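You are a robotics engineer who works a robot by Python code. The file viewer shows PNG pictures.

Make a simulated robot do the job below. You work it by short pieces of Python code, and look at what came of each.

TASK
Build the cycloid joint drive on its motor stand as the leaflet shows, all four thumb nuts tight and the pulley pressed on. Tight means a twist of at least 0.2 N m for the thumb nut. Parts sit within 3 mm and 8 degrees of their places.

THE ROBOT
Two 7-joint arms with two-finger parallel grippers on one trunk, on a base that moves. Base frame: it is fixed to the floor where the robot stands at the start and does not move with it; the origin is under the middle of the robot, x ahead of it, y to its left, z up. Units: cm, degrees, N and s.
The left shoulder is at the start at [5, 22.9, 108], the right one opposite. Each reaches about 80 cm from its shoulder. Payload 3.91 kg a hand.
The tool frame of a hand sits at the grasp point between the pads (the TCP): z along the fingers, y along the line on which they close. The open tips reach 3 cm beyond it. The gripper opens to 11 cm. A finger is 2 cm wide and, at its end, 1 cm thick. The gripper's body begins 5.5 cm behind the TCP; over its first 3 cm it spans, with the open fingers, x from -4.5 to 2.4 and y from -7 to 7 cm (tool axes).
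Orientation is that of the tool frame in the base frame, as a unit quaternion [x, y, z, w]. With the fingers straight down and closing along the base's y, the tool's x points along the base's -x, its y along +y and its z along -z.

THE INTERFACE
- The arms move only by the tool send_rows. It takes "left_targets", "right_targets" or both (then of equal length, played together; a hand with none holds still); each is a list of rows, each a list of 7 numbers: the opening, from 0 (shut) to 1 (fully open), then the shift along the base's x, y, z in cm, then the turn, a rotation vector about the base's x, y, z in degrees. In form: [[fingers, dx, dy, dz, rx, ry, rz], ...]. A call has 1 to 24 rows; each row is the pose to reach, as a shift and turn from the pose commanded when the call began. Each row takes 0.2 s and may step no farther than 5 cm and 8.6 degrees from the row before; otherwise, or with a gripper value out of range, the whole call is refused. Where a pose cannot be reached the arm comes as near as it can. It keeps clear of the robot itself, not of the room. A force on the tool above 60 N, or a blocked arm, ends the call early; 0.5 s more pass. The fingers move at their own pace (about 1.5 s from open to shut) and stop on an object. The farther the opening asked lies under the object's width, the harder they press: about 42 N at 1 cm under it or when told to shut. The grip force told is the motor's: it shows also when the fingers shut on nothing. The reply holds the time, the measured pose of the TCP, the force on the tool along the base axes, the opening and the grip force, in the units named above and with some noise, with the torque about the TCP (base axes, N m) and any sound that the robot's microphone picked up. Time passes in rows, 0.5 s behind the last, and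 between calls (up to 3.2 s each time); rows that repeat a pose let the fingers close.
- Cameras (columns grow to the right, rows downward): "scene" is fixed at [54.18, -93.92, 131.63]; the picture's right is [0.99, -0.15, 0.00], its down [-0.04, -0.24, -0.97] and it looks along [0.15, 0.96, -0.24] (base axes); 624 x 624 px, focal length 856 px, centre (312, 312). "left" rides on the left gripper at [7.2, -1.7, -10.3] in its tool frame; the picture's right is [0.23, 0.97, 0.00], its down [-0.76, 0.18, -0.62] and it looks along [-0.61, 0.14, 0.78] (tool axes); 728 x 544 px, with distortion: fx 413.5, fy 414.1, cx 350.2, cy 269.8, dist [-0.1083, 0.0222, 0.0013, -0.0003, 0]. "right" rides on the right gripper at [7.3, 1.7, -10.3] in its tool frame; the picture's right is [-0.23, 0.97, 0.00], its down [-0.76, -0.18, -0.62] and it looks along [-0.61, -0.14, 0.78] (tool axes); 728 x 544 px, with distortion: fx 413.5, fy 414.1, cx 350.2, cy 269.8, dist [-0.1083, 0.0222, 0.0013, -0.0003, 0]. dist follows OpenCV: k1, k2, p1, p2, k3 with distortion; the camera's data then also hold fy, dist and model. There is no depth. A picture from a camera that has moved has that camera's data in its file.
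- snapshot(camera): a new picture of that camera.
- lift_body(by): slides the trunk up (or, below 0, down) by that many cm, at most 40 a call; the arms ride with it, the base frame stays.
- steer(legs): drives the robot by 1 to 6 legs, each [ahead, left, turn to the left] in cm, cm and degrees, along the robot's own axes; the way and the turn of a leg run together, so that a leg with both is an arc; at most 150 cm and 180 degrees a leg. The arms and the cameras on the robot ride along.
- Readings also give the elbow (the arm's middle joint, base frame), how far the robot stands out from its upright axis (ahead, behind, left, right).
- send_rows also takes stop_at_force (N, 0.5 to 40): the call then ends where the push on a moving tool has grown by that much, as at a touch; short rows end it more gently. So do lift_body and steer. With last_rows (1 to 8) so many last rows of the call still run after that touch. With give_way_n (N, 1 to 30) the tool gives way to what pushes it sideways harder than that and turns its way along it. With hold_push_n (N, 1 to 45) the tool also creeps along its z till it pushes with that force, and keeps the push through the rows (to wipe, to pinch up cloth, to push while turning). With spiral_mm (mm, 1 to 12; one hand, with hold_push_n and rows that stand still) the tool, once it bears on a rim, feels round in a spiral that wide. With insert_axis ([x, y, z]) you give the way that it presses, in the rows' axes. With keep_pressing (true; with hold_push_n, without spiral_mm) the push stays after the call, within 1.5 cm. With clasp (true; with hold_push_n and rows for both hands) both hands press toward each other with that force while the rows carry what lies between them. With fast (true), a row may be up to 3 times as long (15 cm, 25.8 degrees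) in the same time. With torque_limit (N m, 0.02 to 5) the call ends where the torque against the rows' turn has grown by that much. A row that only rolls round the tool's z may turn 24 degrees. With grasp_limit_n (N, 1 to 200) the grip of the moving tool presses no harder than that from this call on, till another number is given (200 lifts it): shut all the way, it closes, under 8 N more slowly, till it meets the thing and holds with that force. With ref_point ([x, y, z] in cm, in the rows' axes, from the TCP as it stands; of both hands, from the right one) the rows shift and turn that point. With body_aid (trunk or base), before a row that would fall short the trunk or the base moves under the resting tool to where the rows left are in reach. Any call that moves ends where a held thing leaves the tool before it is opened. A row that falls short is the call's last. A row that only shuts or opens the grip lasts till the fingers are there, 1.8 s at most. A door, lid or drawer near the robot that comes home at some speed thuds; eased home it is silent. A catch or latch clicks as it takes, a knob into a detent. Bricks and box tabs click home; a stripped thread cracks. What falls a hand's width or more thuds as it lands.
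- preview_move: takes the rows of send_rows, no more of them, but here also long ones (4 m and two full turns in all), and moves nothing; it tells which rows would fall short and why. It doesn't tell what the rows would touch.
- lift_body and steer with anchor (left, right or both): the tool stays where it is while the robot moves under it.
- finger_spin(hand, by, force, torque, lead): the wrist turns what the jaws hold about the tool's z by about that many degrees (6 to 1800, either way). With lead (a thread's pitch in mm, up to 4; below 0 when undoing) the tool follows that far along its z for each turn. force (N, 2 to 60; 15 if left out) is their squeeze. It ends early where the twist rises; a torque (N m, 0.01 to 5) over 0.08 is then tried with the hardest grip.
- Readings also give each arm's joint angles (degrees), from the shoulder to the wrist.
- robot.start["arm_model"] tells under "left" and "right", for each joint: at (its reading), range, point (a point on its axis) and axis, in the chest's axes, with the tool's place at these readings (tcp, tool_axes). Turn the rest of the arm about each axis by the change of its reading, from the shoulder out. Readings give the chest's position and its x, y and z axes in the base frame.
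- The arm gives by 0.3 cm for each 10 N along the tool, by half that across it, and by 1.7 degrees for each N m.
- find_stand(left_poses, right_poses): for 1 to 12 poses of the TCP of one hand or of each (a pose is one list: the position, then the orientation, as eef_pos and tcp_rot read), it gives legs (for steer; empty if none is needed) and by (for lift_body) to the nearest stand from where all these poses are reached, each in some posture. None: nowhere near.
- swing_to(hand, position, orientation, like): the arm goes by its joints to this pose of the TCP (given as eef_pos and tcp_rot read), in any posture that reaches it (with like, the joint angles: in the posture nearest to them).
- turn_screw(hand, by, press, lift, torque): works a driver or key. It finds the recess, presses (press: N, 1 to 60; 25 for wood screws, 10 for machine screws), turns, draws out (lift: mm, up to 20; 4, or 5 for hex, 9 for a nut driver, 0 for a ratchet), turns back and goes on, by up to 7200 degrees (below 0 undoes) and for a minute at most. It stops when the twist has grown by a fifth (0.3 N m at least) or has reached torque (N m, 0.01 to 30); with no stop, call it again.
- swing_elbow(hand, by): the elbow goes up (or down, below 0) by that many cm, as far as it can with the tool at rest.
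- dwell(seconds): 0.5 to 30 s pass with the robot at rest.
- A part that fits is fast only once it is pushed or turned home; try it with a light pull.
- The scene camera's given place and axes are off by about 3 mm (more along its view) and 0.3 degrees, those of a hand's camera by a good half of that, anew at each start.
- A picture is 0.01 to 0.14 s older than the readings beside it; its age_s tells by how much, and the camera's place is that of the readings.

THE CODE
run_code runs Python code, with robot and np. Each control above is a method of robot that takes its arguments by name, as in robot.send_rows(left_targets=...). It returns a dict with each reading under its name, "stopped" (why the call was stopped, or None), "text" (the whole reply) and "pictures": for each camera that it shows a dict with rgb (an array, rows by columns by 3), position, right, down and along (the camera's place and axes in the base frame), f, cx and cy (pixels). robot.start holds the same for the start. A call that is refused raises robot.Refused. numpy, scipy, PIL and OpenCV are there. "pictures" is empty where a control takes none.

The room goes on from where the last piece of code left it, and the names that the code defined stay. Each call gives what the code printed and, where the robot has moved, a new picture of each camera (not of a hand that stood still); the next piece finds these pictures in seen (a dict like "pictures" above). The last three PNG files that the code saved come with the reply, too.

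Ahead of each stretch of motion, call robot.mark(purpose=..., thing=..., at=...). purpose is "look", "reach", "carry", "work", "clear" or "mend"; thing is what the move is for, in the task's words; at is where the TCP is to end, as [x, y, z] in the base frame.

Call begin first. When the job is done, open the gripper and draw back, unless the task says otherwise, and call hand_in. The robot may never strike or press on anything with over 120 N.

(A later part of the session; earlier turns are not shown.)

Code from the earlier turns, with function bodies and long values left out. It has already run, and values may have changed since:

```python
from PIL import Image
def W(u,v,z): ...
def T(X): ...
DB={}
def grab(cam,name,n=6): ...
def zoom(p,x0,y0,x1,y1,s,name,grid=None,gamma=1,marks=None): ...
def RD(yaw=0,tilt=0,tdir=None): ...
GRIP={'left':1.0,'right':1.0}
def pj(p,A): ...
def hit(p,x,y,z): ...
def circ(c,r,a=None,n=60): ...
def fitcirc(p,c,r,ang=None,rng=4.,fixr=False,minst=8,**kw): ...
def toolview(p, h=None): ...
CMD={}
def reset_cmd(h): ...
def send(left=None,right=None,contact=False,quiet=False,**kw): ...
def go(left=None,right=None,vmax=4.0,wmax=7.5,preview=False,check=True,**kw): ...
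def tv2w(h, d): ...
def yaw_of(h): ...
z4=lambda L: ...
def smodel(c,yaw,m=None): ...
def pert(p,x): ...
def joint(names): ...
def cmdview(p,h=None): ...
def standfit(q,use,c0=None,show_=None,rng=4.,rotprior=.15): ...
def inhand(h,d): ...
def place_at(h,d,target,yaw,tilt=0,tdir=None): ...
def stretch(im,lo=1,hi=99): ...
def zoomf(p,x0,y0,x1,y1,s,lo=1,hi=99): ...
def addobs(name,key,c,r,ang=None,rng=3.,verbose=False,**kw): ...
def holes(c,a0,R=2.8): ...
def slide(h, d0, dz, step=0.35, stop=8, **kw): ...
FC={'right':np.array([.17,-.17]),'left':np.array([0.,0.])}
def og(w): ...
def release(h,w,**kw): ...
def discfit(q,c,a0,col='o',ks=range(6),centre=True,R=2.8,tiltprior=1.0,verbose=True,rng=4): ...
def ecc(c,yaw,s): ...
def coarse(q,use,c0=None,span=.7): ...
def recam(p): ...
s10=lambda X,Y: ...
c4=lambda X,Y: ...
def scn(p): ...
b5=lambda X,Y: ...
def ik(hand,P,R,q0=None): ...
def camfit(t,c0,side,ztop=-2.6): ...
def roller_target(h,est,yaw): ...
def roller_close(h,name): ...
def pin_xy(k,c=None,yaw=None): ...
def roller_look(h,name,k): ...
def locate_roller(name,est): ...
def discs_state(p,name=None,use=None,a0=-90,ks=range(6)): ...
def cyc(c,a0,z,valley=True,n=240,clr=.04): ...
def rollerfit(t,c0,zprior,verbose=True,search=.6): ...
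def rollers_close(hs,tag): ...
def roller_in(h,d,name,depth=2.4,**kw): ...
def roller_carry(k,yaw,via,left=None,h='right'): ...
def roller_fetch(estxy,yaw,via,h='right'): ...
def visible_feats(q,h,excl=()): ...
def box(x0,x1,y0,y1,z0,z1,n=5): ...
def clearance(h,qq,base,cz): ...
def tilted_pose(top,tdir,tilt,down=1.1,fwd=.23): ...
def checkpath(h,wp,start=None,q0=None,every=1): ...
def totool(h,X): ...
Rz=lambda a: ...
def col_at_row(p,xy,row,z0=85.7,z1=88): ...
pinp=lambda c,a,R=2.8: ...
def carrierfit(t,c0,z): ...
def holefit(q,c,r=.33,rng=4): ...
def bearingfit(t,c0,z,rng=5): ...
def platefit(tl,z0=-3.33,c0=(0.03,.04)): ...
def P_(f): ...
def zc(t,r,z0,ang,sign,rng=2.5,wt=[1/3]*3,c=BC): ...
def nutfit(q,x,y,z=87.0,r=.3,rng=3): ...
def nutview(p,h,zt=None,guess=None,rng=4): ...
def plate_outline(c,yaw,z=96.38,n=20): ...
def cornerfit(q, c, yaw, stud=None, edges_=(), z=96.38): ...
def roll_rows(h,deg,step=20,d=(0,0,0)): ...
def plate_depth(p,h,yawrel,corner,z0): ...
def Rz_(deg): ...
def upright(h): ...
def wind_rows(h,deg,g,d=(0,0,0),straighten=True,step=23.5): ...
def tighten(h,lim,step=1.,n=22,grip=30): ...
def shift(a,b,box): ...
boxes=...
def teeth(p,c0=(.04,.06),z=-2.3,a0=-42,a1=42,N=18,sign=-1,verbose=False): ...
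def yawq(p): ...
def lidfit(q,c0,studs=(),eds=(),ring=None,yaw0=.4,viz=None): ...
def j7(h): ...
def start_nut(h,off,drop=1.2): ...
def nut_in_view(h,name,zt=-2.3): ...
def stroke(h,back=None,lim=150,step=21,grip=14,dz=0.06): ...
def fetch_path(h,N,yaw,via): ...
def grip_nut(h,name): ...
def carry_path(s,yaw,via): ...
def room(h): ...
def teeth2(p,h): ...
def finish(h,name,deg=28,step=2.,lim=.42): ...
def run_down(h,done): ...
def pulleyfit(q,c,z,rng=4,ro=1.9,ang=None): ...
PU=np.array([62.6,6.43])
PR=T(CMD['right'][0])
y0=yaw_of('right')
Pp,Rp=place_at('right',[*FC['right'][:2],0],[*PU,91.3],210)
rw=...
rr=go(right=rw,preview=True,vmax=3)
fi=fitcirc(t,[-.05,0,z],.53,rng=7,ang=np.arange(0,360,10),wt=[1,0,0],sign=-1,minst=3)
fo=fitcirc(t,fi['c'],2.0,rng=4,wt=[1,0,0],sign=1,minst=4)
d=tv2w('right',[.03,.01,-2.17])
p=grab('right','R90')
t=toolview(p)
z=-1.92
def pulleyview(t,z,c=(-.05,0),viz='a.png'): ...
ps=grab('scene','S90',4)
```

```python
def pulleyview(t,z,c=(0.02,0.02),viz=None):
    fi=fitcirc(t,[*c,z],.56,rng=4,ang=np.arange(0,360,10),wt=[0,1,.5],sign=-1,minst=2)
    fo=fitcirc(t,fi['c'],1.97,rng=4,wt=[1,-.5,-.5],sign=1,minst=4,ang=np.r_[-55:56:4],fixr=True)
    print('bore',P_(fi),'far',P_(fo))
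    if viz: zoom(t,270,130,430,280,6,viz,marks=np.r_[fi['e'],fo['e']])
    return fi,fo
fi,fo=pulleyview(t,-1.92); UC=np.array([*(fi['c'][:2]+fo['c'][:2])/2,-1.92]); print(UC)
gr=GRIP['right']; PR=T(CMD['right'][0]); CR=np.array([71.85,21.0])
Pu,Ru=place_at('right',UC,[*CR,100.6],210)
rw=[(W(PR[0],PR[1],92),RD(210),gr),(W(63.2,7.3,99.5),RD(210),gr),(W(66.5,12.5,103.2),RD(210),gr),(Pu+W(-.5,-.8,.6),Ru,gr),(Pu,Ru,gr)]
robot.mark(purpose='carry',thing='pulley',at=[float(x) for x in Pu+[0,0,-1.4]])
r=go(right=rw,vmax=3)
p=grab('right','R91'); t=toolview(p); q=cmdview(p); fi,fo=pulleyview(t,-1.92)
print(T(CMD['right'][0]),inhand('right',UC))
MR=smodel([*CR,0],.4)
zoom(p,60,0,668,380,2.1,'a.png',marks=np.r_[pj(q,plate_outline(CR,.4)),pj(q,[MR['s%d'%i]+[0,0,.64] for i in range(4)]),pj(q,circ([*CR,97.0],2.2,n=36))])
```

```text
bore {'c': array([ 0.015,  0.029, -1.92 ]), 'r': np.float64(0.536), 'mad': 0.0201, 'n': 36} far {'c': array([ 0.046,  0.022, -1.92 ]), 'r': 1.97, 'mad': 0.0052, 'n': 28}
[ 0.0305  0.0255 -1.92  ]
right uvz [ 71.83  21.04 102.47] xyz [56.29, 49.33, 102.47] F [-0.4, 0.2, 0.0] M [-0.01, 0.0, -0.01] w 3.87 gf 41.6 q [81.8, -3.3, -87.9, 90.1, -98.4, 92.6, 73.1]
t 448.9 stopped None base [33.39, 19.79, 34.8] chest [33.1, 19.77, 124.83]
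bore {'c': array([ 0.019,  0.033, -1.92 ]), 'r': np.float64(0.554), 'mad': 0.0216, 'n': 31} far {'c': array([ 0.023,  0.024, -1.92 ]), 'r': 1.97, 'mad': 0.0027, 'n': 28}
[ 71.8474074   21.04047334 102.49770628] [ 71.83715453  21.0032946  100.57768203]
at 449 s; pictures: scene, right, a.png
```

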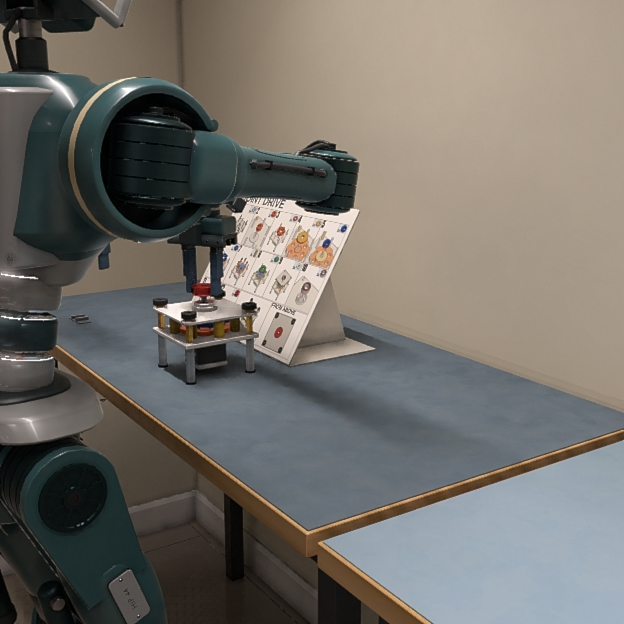

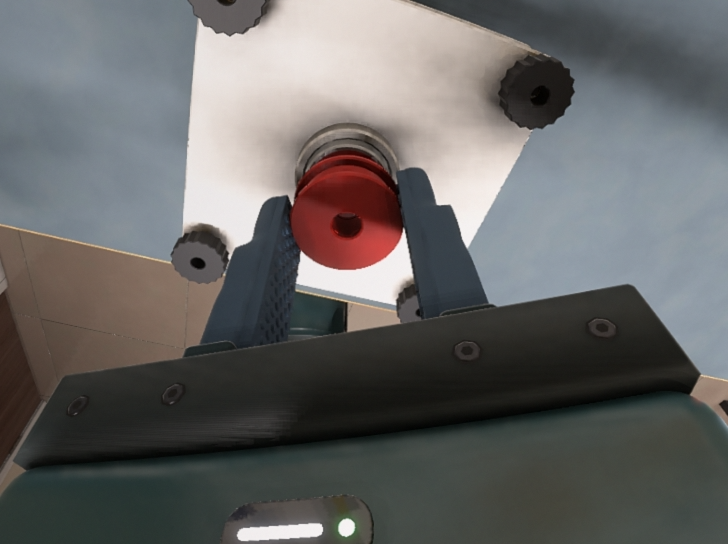

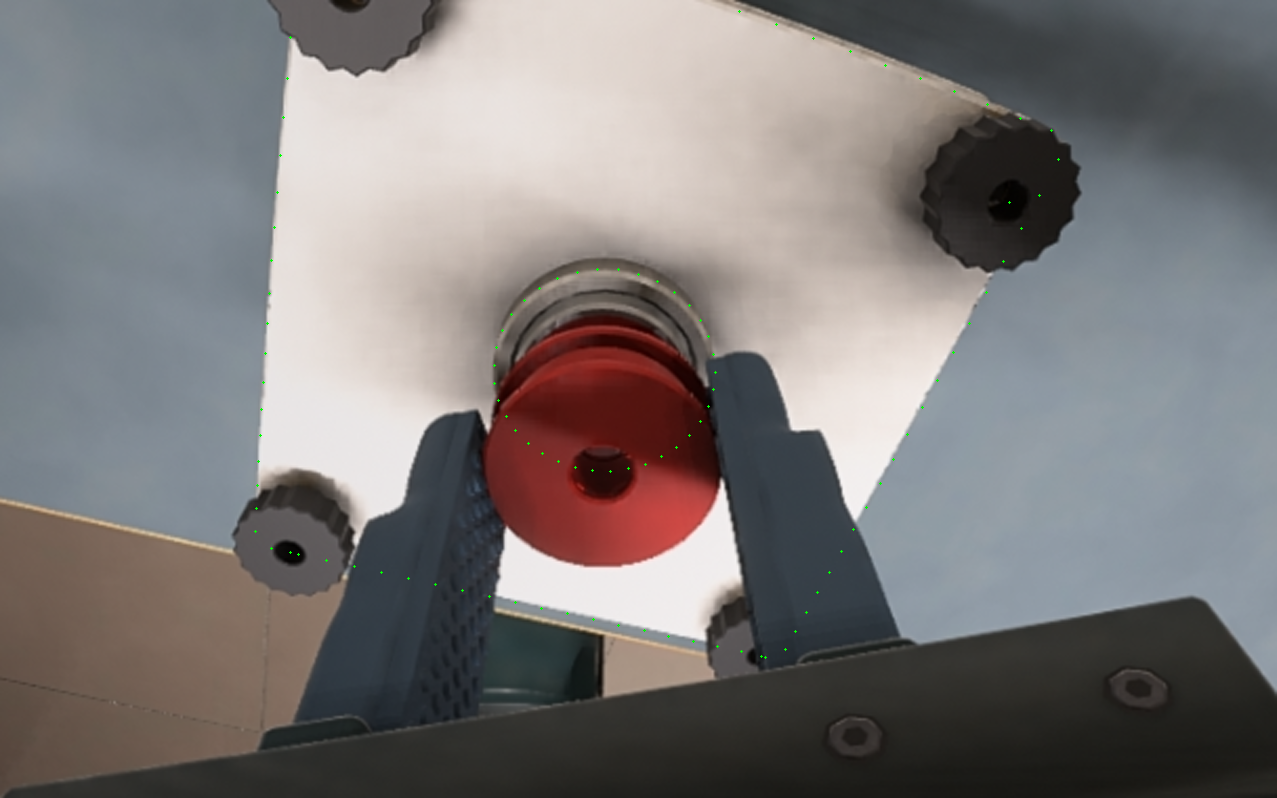

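```python
lf=lidfit(q,CR,eds=[((-3.5,6.8),(3.8,6.8)),((-1.8,-6.8),(3.0,-6.8)),((-6.8,-3.6),(-6.8,1.0))],viz='a.png')
for k,(x,y) in {0:(540,95.5),2:(197.5,262.5)}.items():
    f=nutfit(q,x,y,z=97.78+lf['x'][2],r=.36,rng=2); print(k,P_(f),lf['s'][k])
fb=fitcirc(q,[*lf['x'][:2],96.38+lf['x'][2]],2.22,ang=np.arange(-20,81,4),rng=2,wt=[1/3]*3,sign=-1,minst=3,fixr=True); print(P_(fb))
UC=np.array([.022,.027,-1.92]); print(lf['c']-inhand('right',UC))
ps=grab('scene','S91',6); zoom(ps,170,265,240,325,14,'b.png')
```

```text
lid [71.854 21.032 -0.072  0.548] [0.3, 0.5, 1.4]
0 {'c': array([77.474, 15.433, 97.708]), 'r': np.float64(0.354), 'mad': 0.0088, 'n': 35} [77.50222805 15.49108186 97.068121  ]
2 {'c': array([66.129, 26.594, 97.708]), 'r': np.float64(0.347), 'mad': 0.004, 'n': 36} [66.20567309 26.57350245 97.068121  ]
{'c': array([71.81 , 21.006, 96.308]), 'r': 2.22, 'mad': 0.0041, 'n': 26}
[ 0.00868419  0.02604838 -3.05957571]
at 449 s; pictures: a.png, b.png
```

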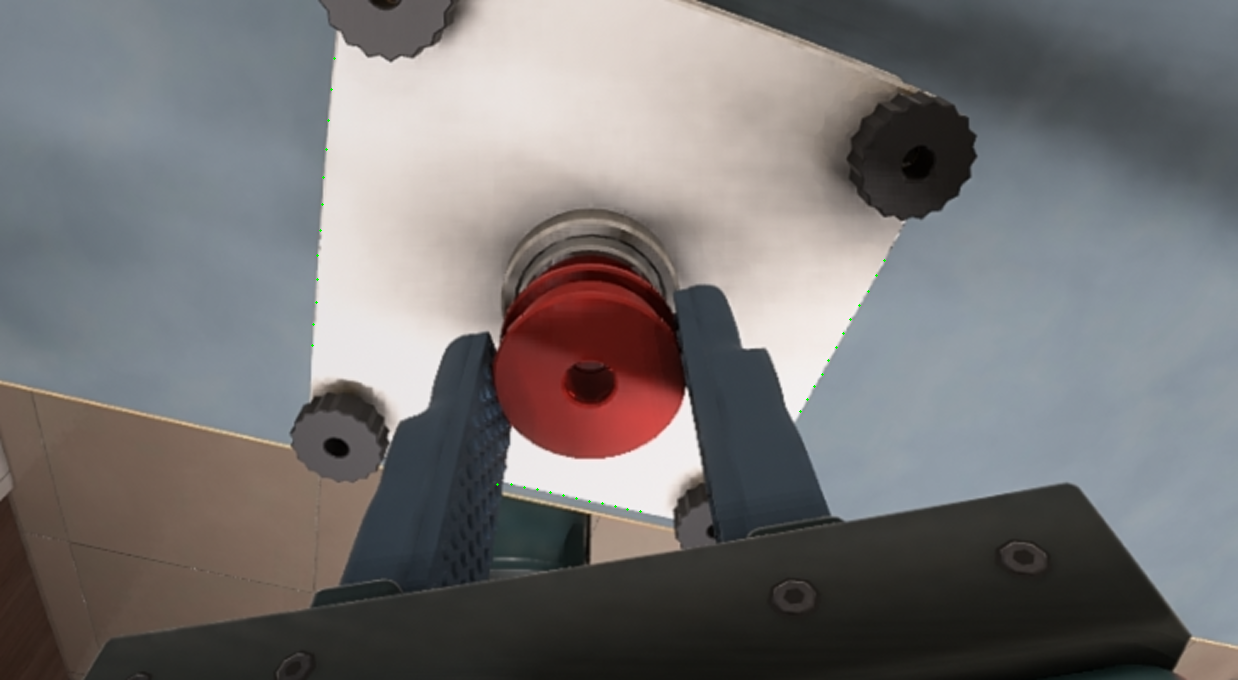

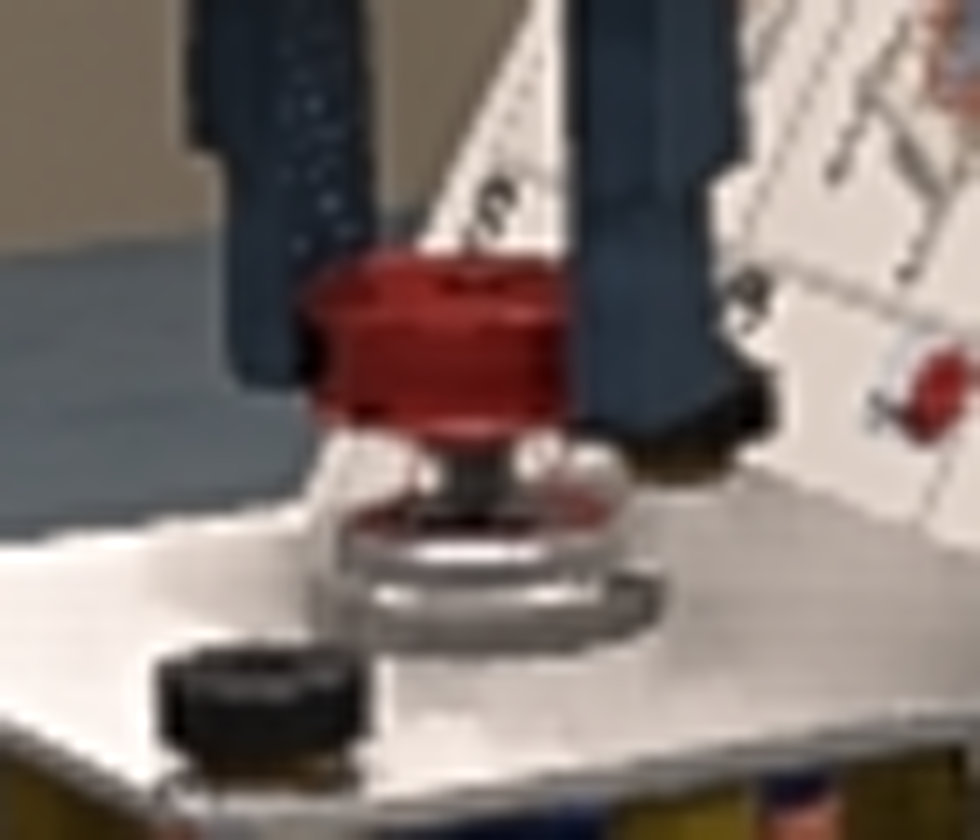

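```python
ZH=T(CMD['right'][0])[2]
r=slide('right',[-.015,.01,0],1.9,step=.25,stop=8,give_way_n=2)
print('drop',round(ZH-T(r['right_eef_pos'])[2],2))
p=grab('right','R92'); t=toolview(p); q=cmdview(p); fi,fo=pulleyview(t,-1.92,viz='a.png')
EDS=[((-3.3,6.8),(3.6,6.8)),((-1.0,-6.8),(3.0,-6.8)),((-6.8,-3.2),(-6.8,.6))]
lf=lidfit(q,CR,eds=EDS); print('pulley top over plate',inhand('right',UC)[2]-(96.38+lf['x'][2]),lf['c']-inhand('right',UC))
ps=grab('scene','S92',6); zoom(ps,170,265,240,325,14,'b.png')
```

```text
right uvz [ 71.76  20.91 101.22] xyz [56.29, 49.18, 101.22] F [0.7, -0.2, 0.0] M [0.01, -0.01, 0.0] w 3.87 gf 42.0 q [80.8, -3.2, -89.0, 90.0, -99.4, 91.5, 73.0]
t 450.9 stopped stopped in row 8 (right hand): the force on the tool changed by as much as was asked; the commanded pose now lies on the row's line, as far along as the tool got base [33.39, 19.8, 34.8] chest [33.1, 19.77, 124.82]
   > heard: snap
drop 1.28
bore {'c': array([-0.008,  0.03 , -1.92 ]), 'r': np.float64(0.555), 'mad': 0.0174, 'n': 28} far {'c': array([ 0.025,  0.023, -1.92 ]), 'r': 1.97, 'mad': 0.0035, 'n': 28}
lid [71.79  20.9   -0.144  0.573] [0.5, 0.4, 1.1]
pulley top over plate 3.063950042137151 [ 0.02010813  0.02579239 -1.85395004]
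at 451 s; pictures: scene, right, a.png, b.png
```

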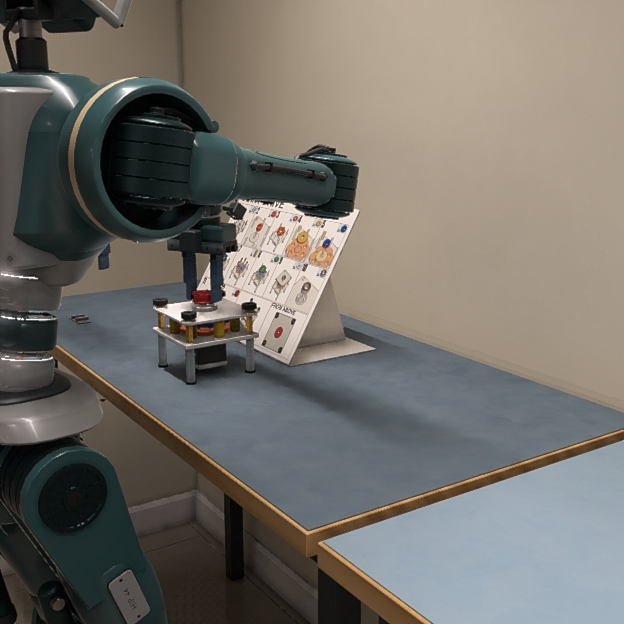

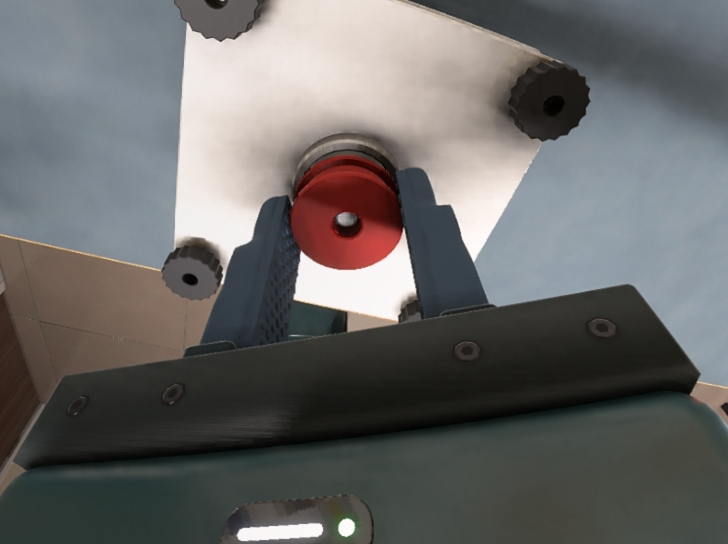

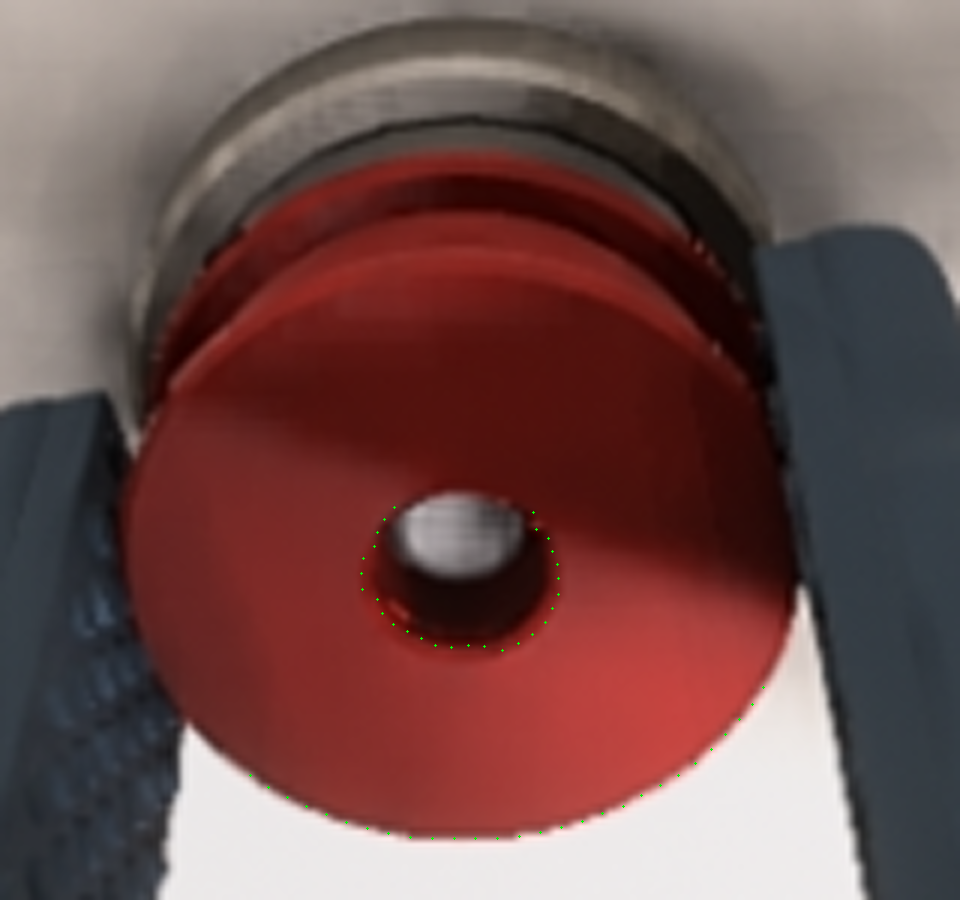

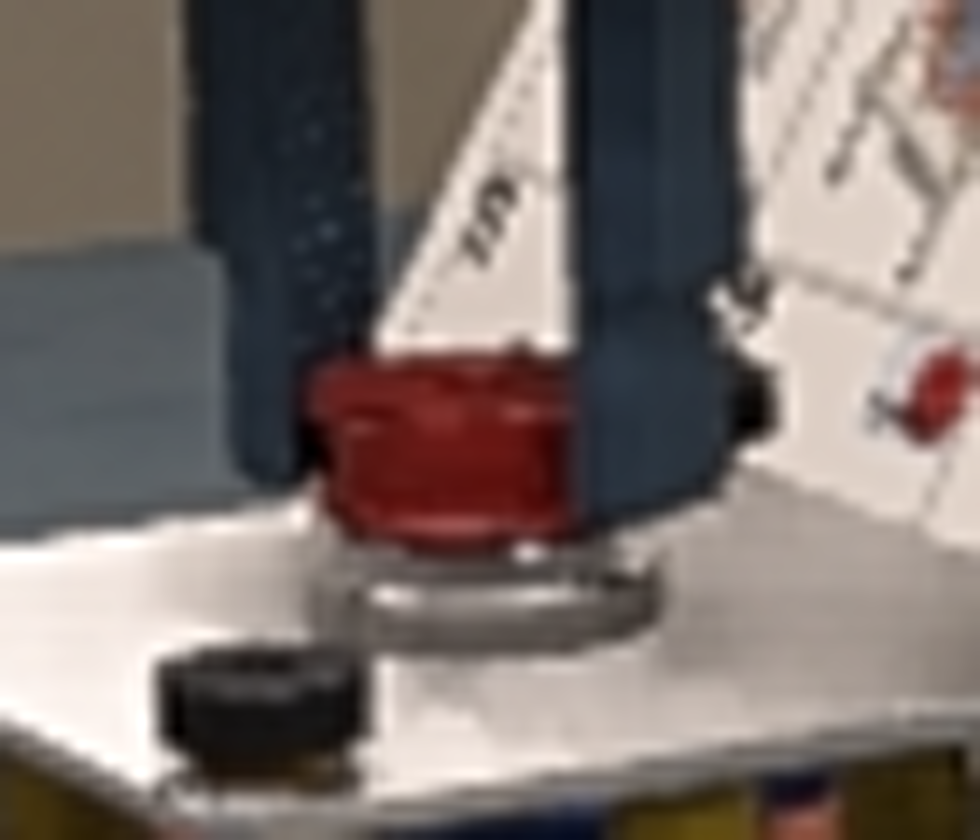

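```python
def pin_in_bore(p):
    t=toolview(p); z=-2.75
    f=fitcirc(t,hit(t,346.5,217.5,z),.39,ang=np.arange(-100,101,10),rng=2.5,wt=[0,.5,.5],sign=1,minst=4,fixr=True)
    cam=T(t['position']); k=(UC[0]-cam[0])/(f['c'][0]-cam[0]); return round(cam[2]+(z-cam[2])*k,3),f['mad']
print('pin top in tool view before',pin_in_bore(DB['R92']))
robot.mark(purpose='work',thing='pulley',at=[float(x) for x in CMD['right'][0]+[0,0,-.2]])
r=send(right=[[gr,0,0,0,0,0,0]]*6,hold_push_n=28,contact=True); print(r['text'])
p=grab('right','R93'); t=toolview(p); q=cmdview(p); fi,fo=pulleyview(t,-1.92,viz='a.png')
lf=lidfit(q,CR,eds=EDS); print('TCP over plate',T(CMD['right'][0])[2]-(96.38+lf['x'][2]),'pin',pin_in_bore(p))
ps=grab('scene','S93',6); zoom(ps,170,265,240,325,14,'b.png')
```

```text
pin top in tool view before (np.float64(-2.508), 0.0084)
right uvz [ 71.75  20.93 101.2 ] xyz [56.27, 49.19, 101.2] F [2.2, -2.1, 27.4] M [-0.15, -0.07, 0.0] w 3.87 gf 42.0 q [80.7, -3.3, -89.1, 89.7, -99.7, 91.3, 72.9]
t 452.3 stopped None base [33.39, 19.79, 34.8] chest [33.04, 19.62, 124.75]
time: 452.3
left_eef_pos: [35.92, 67.26, 104.09]
left_tcp_rot: [0.887, 0.461, 0.002, 0.001]
left_force: [-0.2, 0.7, 0.4]
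left_mean force: [0.26, 0.03, 0.13]
left_moment: [0.0, -0.01, -0.05]
left_width: 5.02
left_finger_force: 0.1
left_joint angles: [65.4, 95.0, -70.4, 131.7, 88.2, -84.7, -122.8]
left_elbow: [5.94, 66.7, 125.51]
right_eef_pos: [56.27, 49.19, 101.2]
right_tcp_rot: [0.888, 0.461, 0.003, -0.001]
right_force: [2.2, -2.1, 27.4]
right_mean force: [1.74, -1.9, 22.36]
right_moment: [-0.15, -0.07, 0.0]
right_width: 3.87
right_finger_force: 42.0
right_joint angles: [80.7, -3.3, -89.1, 89.7, -99.7, 91.3, 72.9]
right_elbow: [73.12, 24.38, 119.71]
right joints allow a turn about the tool's z of: [100.0, -240.0]
trunk travel left (down, up): [-46.8, 3.5]
robot x, y, heading: [33.39, 19.79, 34.8]
stands out: [45.8, 29.5, 60.2, 29.5]
chest position: [33.04, 19.62, 124.75]
chest axes: [[0.8197, 0.5727, 0.0015], [-0.5727, 0.8197, 0.0008], [-0.0008, -0.0015, 1.0]]
bore {'c': array([-1.00e-03,  2.50e-02, -1.92e+00]), 'r': np.float64(0.552), 'mad': 0.019, 'n': 29} far {'c': array([ 0.024,  0.026, -1.92 ]), 'r': 1.97, 'mad': 0.0037, 'n': 28}
lid [71.717 20.9   -0.138  0.587] [0.6, 0.6, 1.9]
TCP over plate 4.958327876199206 pin (np.float64(-2.505), 0.0054)
at 452 s; pictures: scene, a.png, b.png
```

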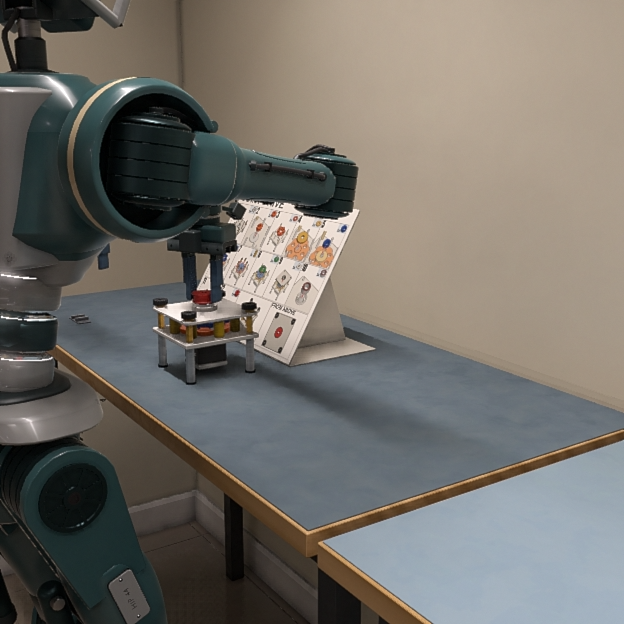

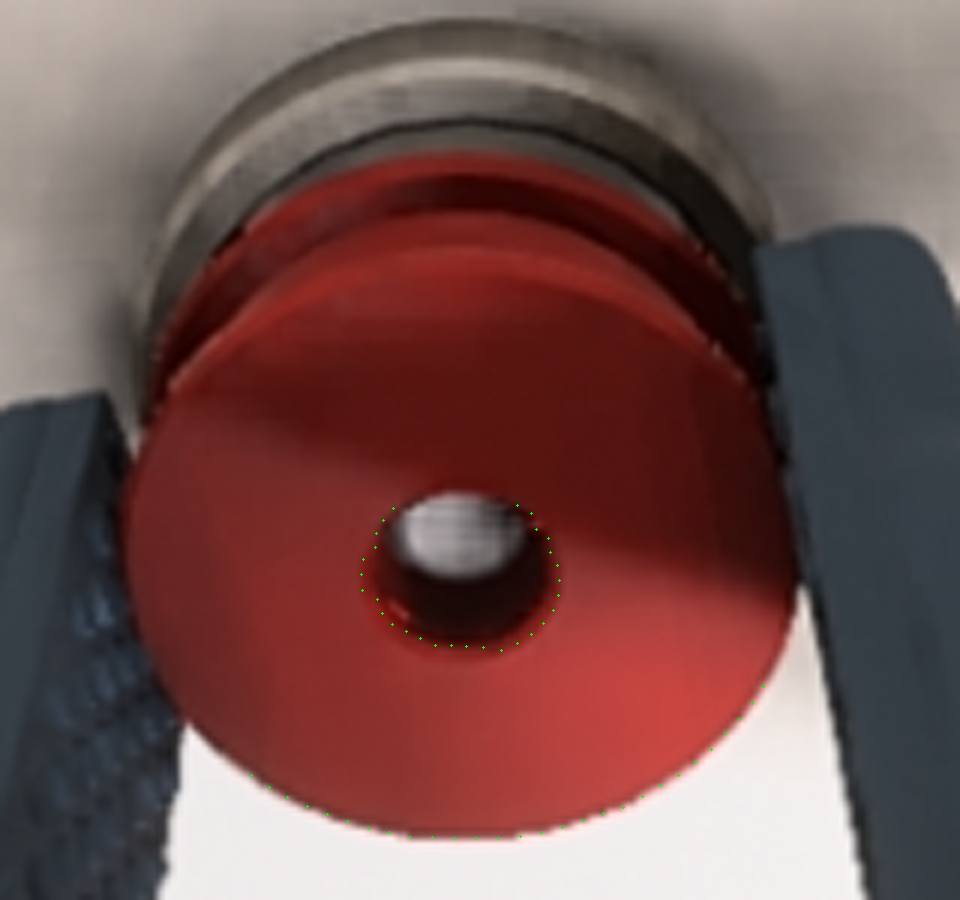

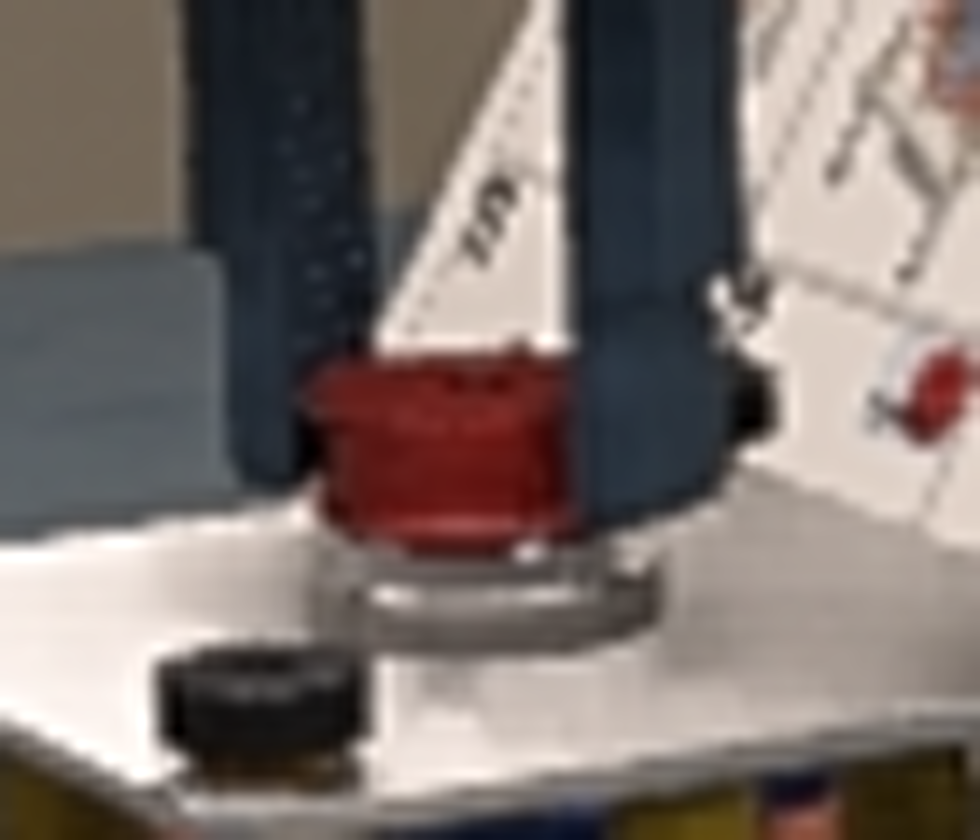

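```python
s=robot.snapshot(camera='right'); print({k:v for k,v in s.items() if k not in('pictures',)})
```

```text
{'stopped': None, 'text': 'taken', 'taken': ''}
at 452 s; pictures: none, as the robot has not moved
```

```python
r=send(right=[[gr,0,0,.25,0,0,0],[gr,0,0,.5,0,0,0]],contact=True); reset_cmd('right')
Fz=r['right_force'][2]; print(Fz)
if Fz>2:
    k=(27.4-Fz)/.5; up=Fz/k+.25; print('stiffness',k,'up',up)
    n=4; r=send(right=[[gr,0,0,up*(i+1)/n,0,0,0] for i in range(n)],stop_at_force=min(40,Fz+4),contact=True); reset_cmd('right')
p=grab('right','R94'); t=toolview(p); q=cmdview(p); fi,fo=pulleyview(t,-1.92,viz='a.png')
lf=lidfit(q,CR,eds=EDS); print('TCP over plate',T(CMD['right'][0])[2]-(96.38+lf['x'][2]),'pin',pin_in_bore(p))
ps=grab('scene','S94',6); zoom(ps,170,265,240,345,11,'b.png')
```

```text
right uvz [ 71.78  20.94 101.21] xyz [56.29, 49.22, 101.21] F [-0.6, -2.6, 15.6] M [-0.18, 0.05, 0.0] w 3.87 gf 41.8 q [80.7, -3.3, -89.0, 89.5, -99.3, 91.4, 72.7]
t 452.9 stopped None base [33.38, 19.79, 34.8] chest [33.05, 19.66, 124.72]
15.6
stiffness 23.599999999999998 up 0.9110169491525424
right uvz [ 71.96  20.97 101.36] xyz [56.44, 49.32, 101.36] F [0.4, 0.1, -1.6] M [0.01, -0.02, 0.02] w 3.87 gf 41.7 q [80.9, -3.2, -89.0, 89.9, -99.3, 91.5, 73.0]
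t 454.0 stopped None base [33.39, 19.79, 34.8] chest [33.13, 19.88, 124.73]
bore {'c': array([-1.00e-03,  2.70e-02, -1.92e+00]), 'r': np.float64(0.552), 'mad': 0.0174, 'n': 29} far {'c': array([ 0.025,  0.025, -1.92 ]), 'r': 1.97, 'mad': 0.0043, 'n': 28}
lid [ 7.1897e+01  2.0926e+01 -6.5000e-02  5.0400e-01] [0.5, 0.5, 1.0]
TCP over plate 5.045032647451478 pin (np.float64(-2.508), 0.0091)
at 454 s; pictures: scene, a.png, b.png
```

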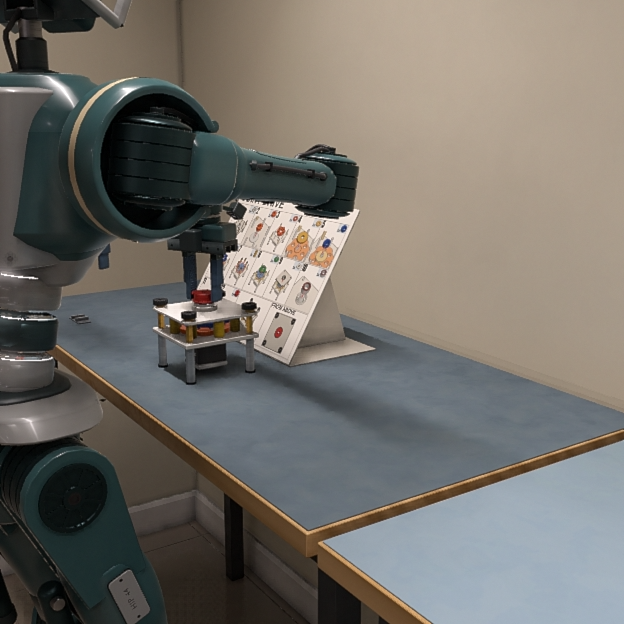

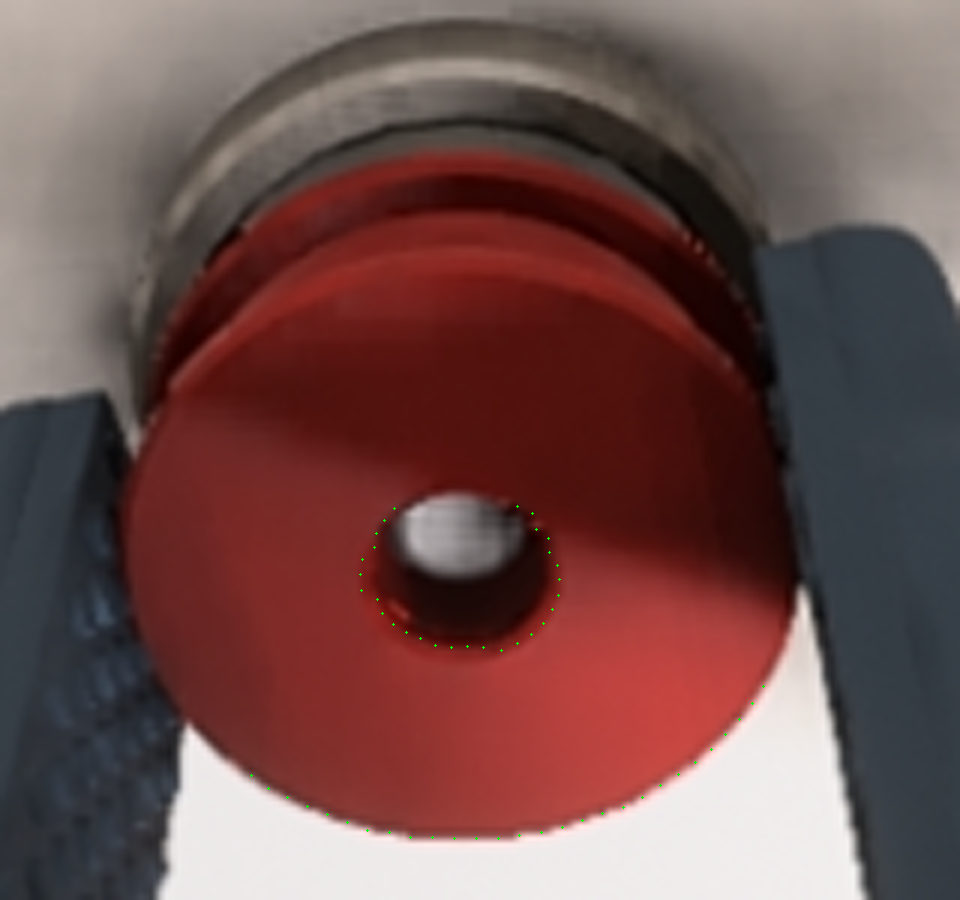

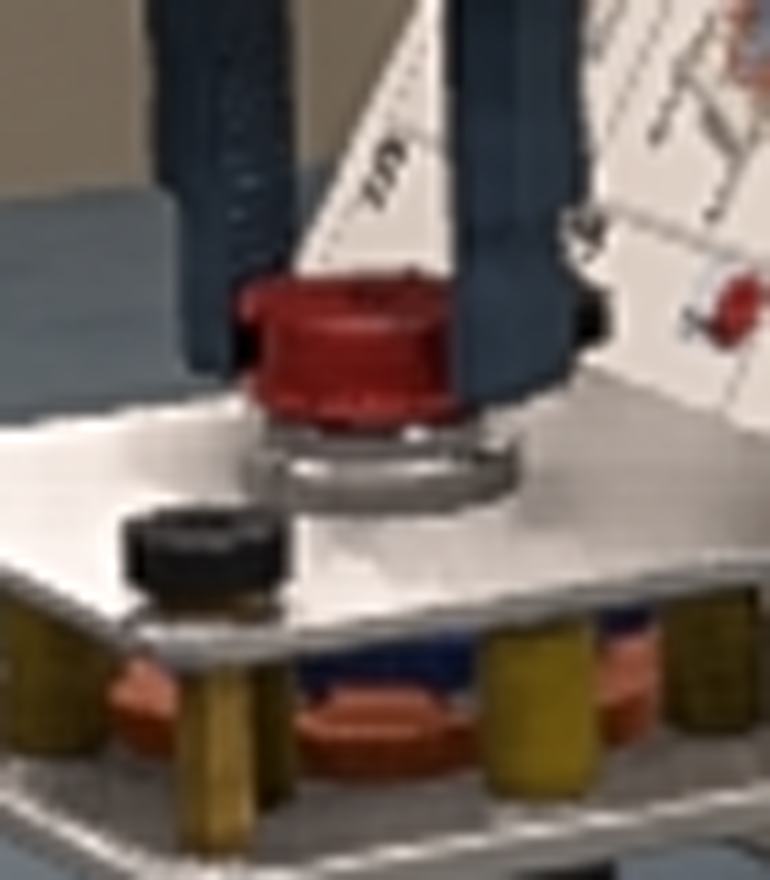

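```python
for a,b in (('S92','S93'),('S92','S94'),('S93','S94')):
    print(a,b,'pulley',shift(DB[a],DB[b],(192,287,210,297)),'finger',shift(DB[a],DB[b],(180,268,198,290)),'plate',shift(DB[a],DB[b],(178,308,240,326)))
for a,b in (('R92','R93'),('R92','R94'),('R93','R94')):
    print(a,b,'pin',shift(DB[a],DB[b],(334,208,360,230)),'nut s0',shift(DB[a],DB[b],(505,60,595,145)),'nut s2',shift(DB[a],DB[b],(160,240,215,302)),'boss',shift(DB[a],DB[b],(320,128,375,150)))
```

```text
S92 S93 pulley [ 0. -0.] finger [-0.05  0.13] plate [-0.  0.]
S92 S94 pulley [ 0.25 -0.39] finger [ 0.11 -0.17] plate [ 0. -0.]
S93 S94 pulley [ 0.21 -0.43] finger [0. 0.] plate [0.   0.01]
R92 R93 pin [-0.   -0.02] nut s0 [0.74 0.29] nut s2 [0.26 0.38] boss [0.11 0.36]
R92 R94 pin [-0.    0.02] nut s0 [-1.    0.31] nut s2 [ 0.66 -0.14] boss [-0.01  0.18]
R93 R94 pin [-0.01  0.  ] nut s0 [-1.77  0.  ] nut s2 [ 0.31 -0.57] boss [-0.02 -0.02]
at 454 s; pictures: none, as the robot has not moved
```

```python
r=send(right=[[gr,0,0,-.12,0,0,0],[gr,0,0,-.24,0,0,0]],contact=True); reset_cmd('right')
PR=T(CMD['right'][0]); y0=yaw_of('right')
robot.mark(purpose='clear',thing='pulley',at=[float(x) for x in W(73,4,107)])
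release('right',5.6)
r=go(right=[(W(PR[0],PR[1],104.2),RD(y0),og(6.5)),(W(72.2,17,106.3),RD(y0),og(8)),(W(73,4,107),RD(y0+20),og(11))],vmax=3)
ps=grab('scene','S95',6); zoom(ps,140,270,270,395,8,'a.png')
pr=grab('right','R95'); pl=grab('left','L95')
zoom(pl,540,90,728,410,3,'b.png')
print({k:shift(DB['sc_now'],ps,b).tolist() for k,b in boxes.items() if k.startswith(('leg','foot'))})
print('pulley vs pressed',shift(DB['S93'],ps,(194,287,208,297)))
```

```text
right uvz [ 71.85  21.02 101.36] xyz [56.32, 49.32, 101.36] F [-0.9, -0.6, 0.4] M [0.0, 0.01, -0.01] w 3.87 gf 42.2 q [80.8, -3.3, -89.1, 89.8, -99.4, 91.4, 73.0]
t 454.6 stopped None base [33.39, 19.79, 34.8] chest [33.12, 19.87, 124.75]
t 455.2 stopped None base [33.39, 19.79, 34.8] chest [33.13, 19.87, 124.74]
right uvz [ 72.93   4.06 106.97] xyz [64.44, 34.39, 106.97] F [0.2, -0.3, 0.0] M [0.02, 0.01, -0.01] w 10.77 gf 0.1 q [84.3, 28.4, -82.0, 120.9, -91.7, 96.9, 52.2]
t 457.3 stopped None base [33.39, 19.79, 34.8] chest [33.12, 19.88, 124.74]
{'legL': [0.29, -0.06], 'legM': [0.28, -0.03], 'legR': [0.29, -0.0], 'footM': [0.47, -0.11]}
pulley vs pressed [-0.02 -0.31]
at 457 s; pictures: scene, right, a.png, b.png
```

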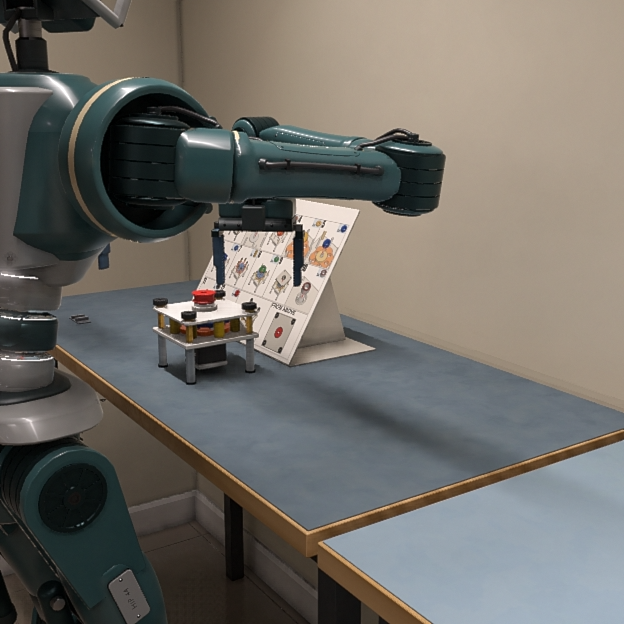

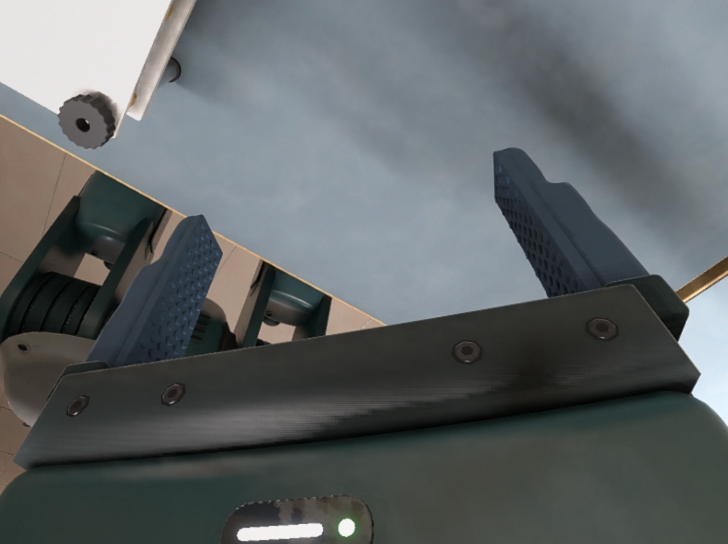

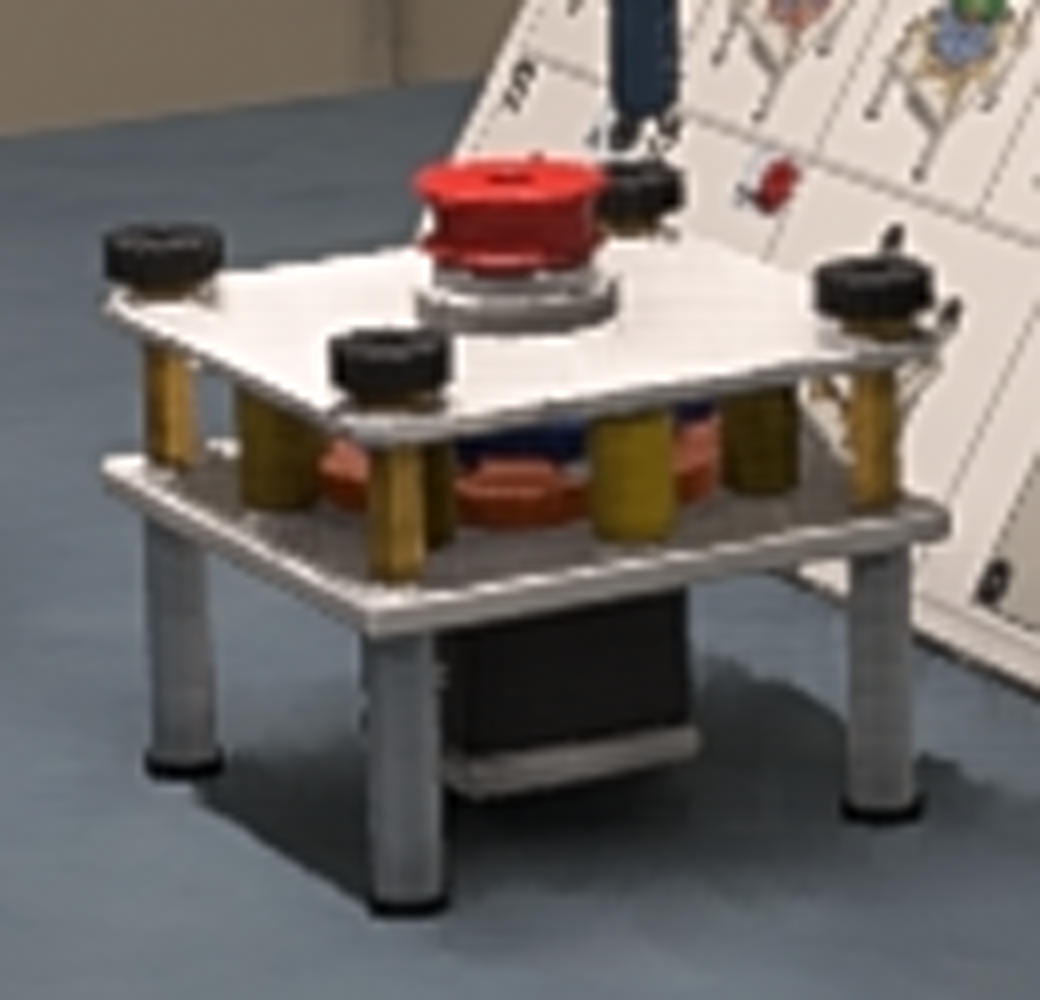

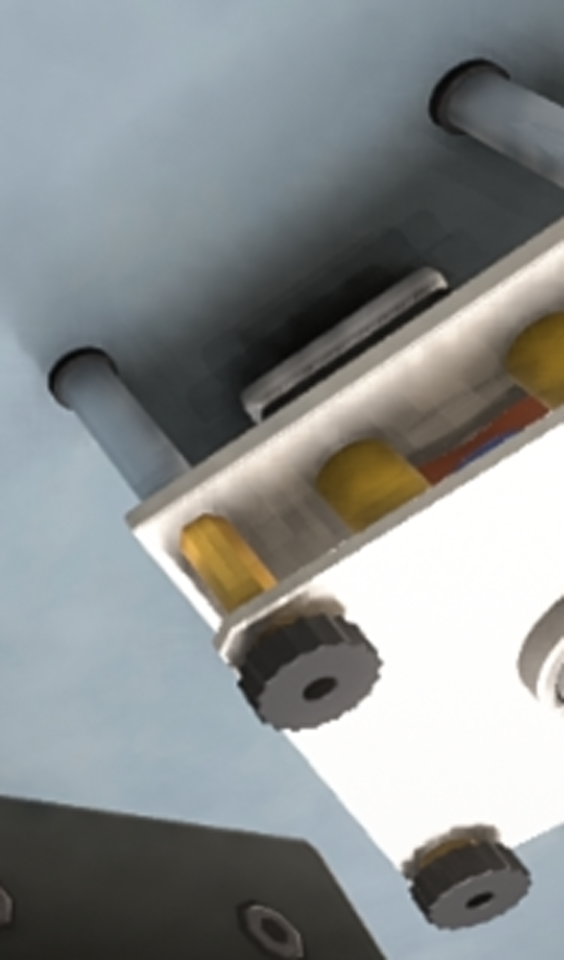

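```python
st=dict(robot.start['pictures']['scene']); st['f32']=st['rgb'].astype(np.float32)
Image.fromarray(np.concatenate([zoom(st,40,180,624,560,1.5,None),zoom(ps,40,180,624,560,1.5,None)],0)).save('a.png')
for k,b in dict(leaflet=(262,320,310,366),leafbase=(320,335,380,360),rest=(66,310,96,328),footM=(182,376,199,388),legR=(243,366,259,378)).items(): print(k,shift(st,ps,b))
# pulley height from its silhouette in the scene, pressed and now
for n in ('S92','S93','S94','S95'):
    a=DB[n]['f32'][284:296,198:206].mean(1); g=a[:,1]; lv=(g[:3].mean()+g[-4:].mean())/2
    i=np.where(g<lv)[0][0]; print(n,round(284+i-1+(g[i-1]-lv)/(g[i-1]-g[i]),2))
```

```text
leaflet [-0.01 -0.01]
leafbase [-0.01 -0.01]
rest [-0.02  0.33]
footM [ 0.4  -0.08]
legR [ 0.32 -0.07]
S92 289.76
S93 289.81
S94 289.46
S95 289.76
at 457 s; pictures: a.png
```

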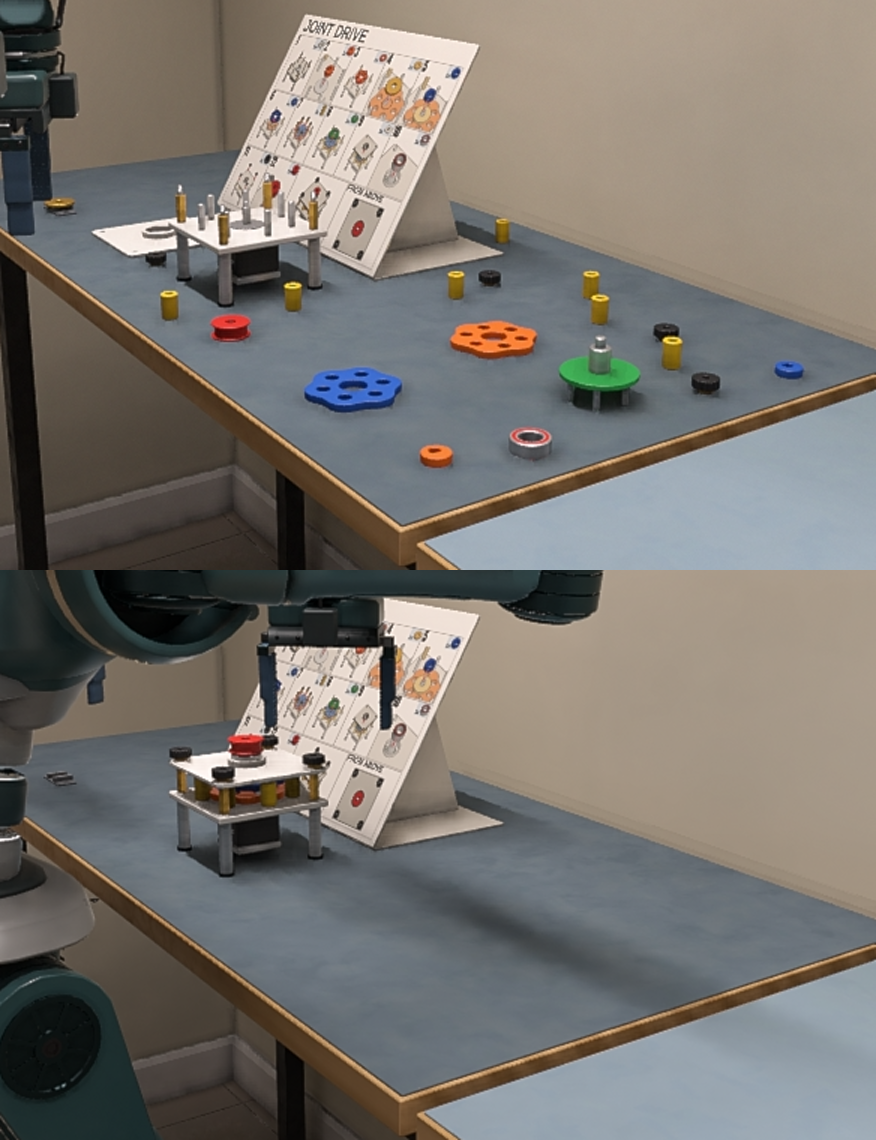

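Request:
hand_in()

```text
Handed in.
```

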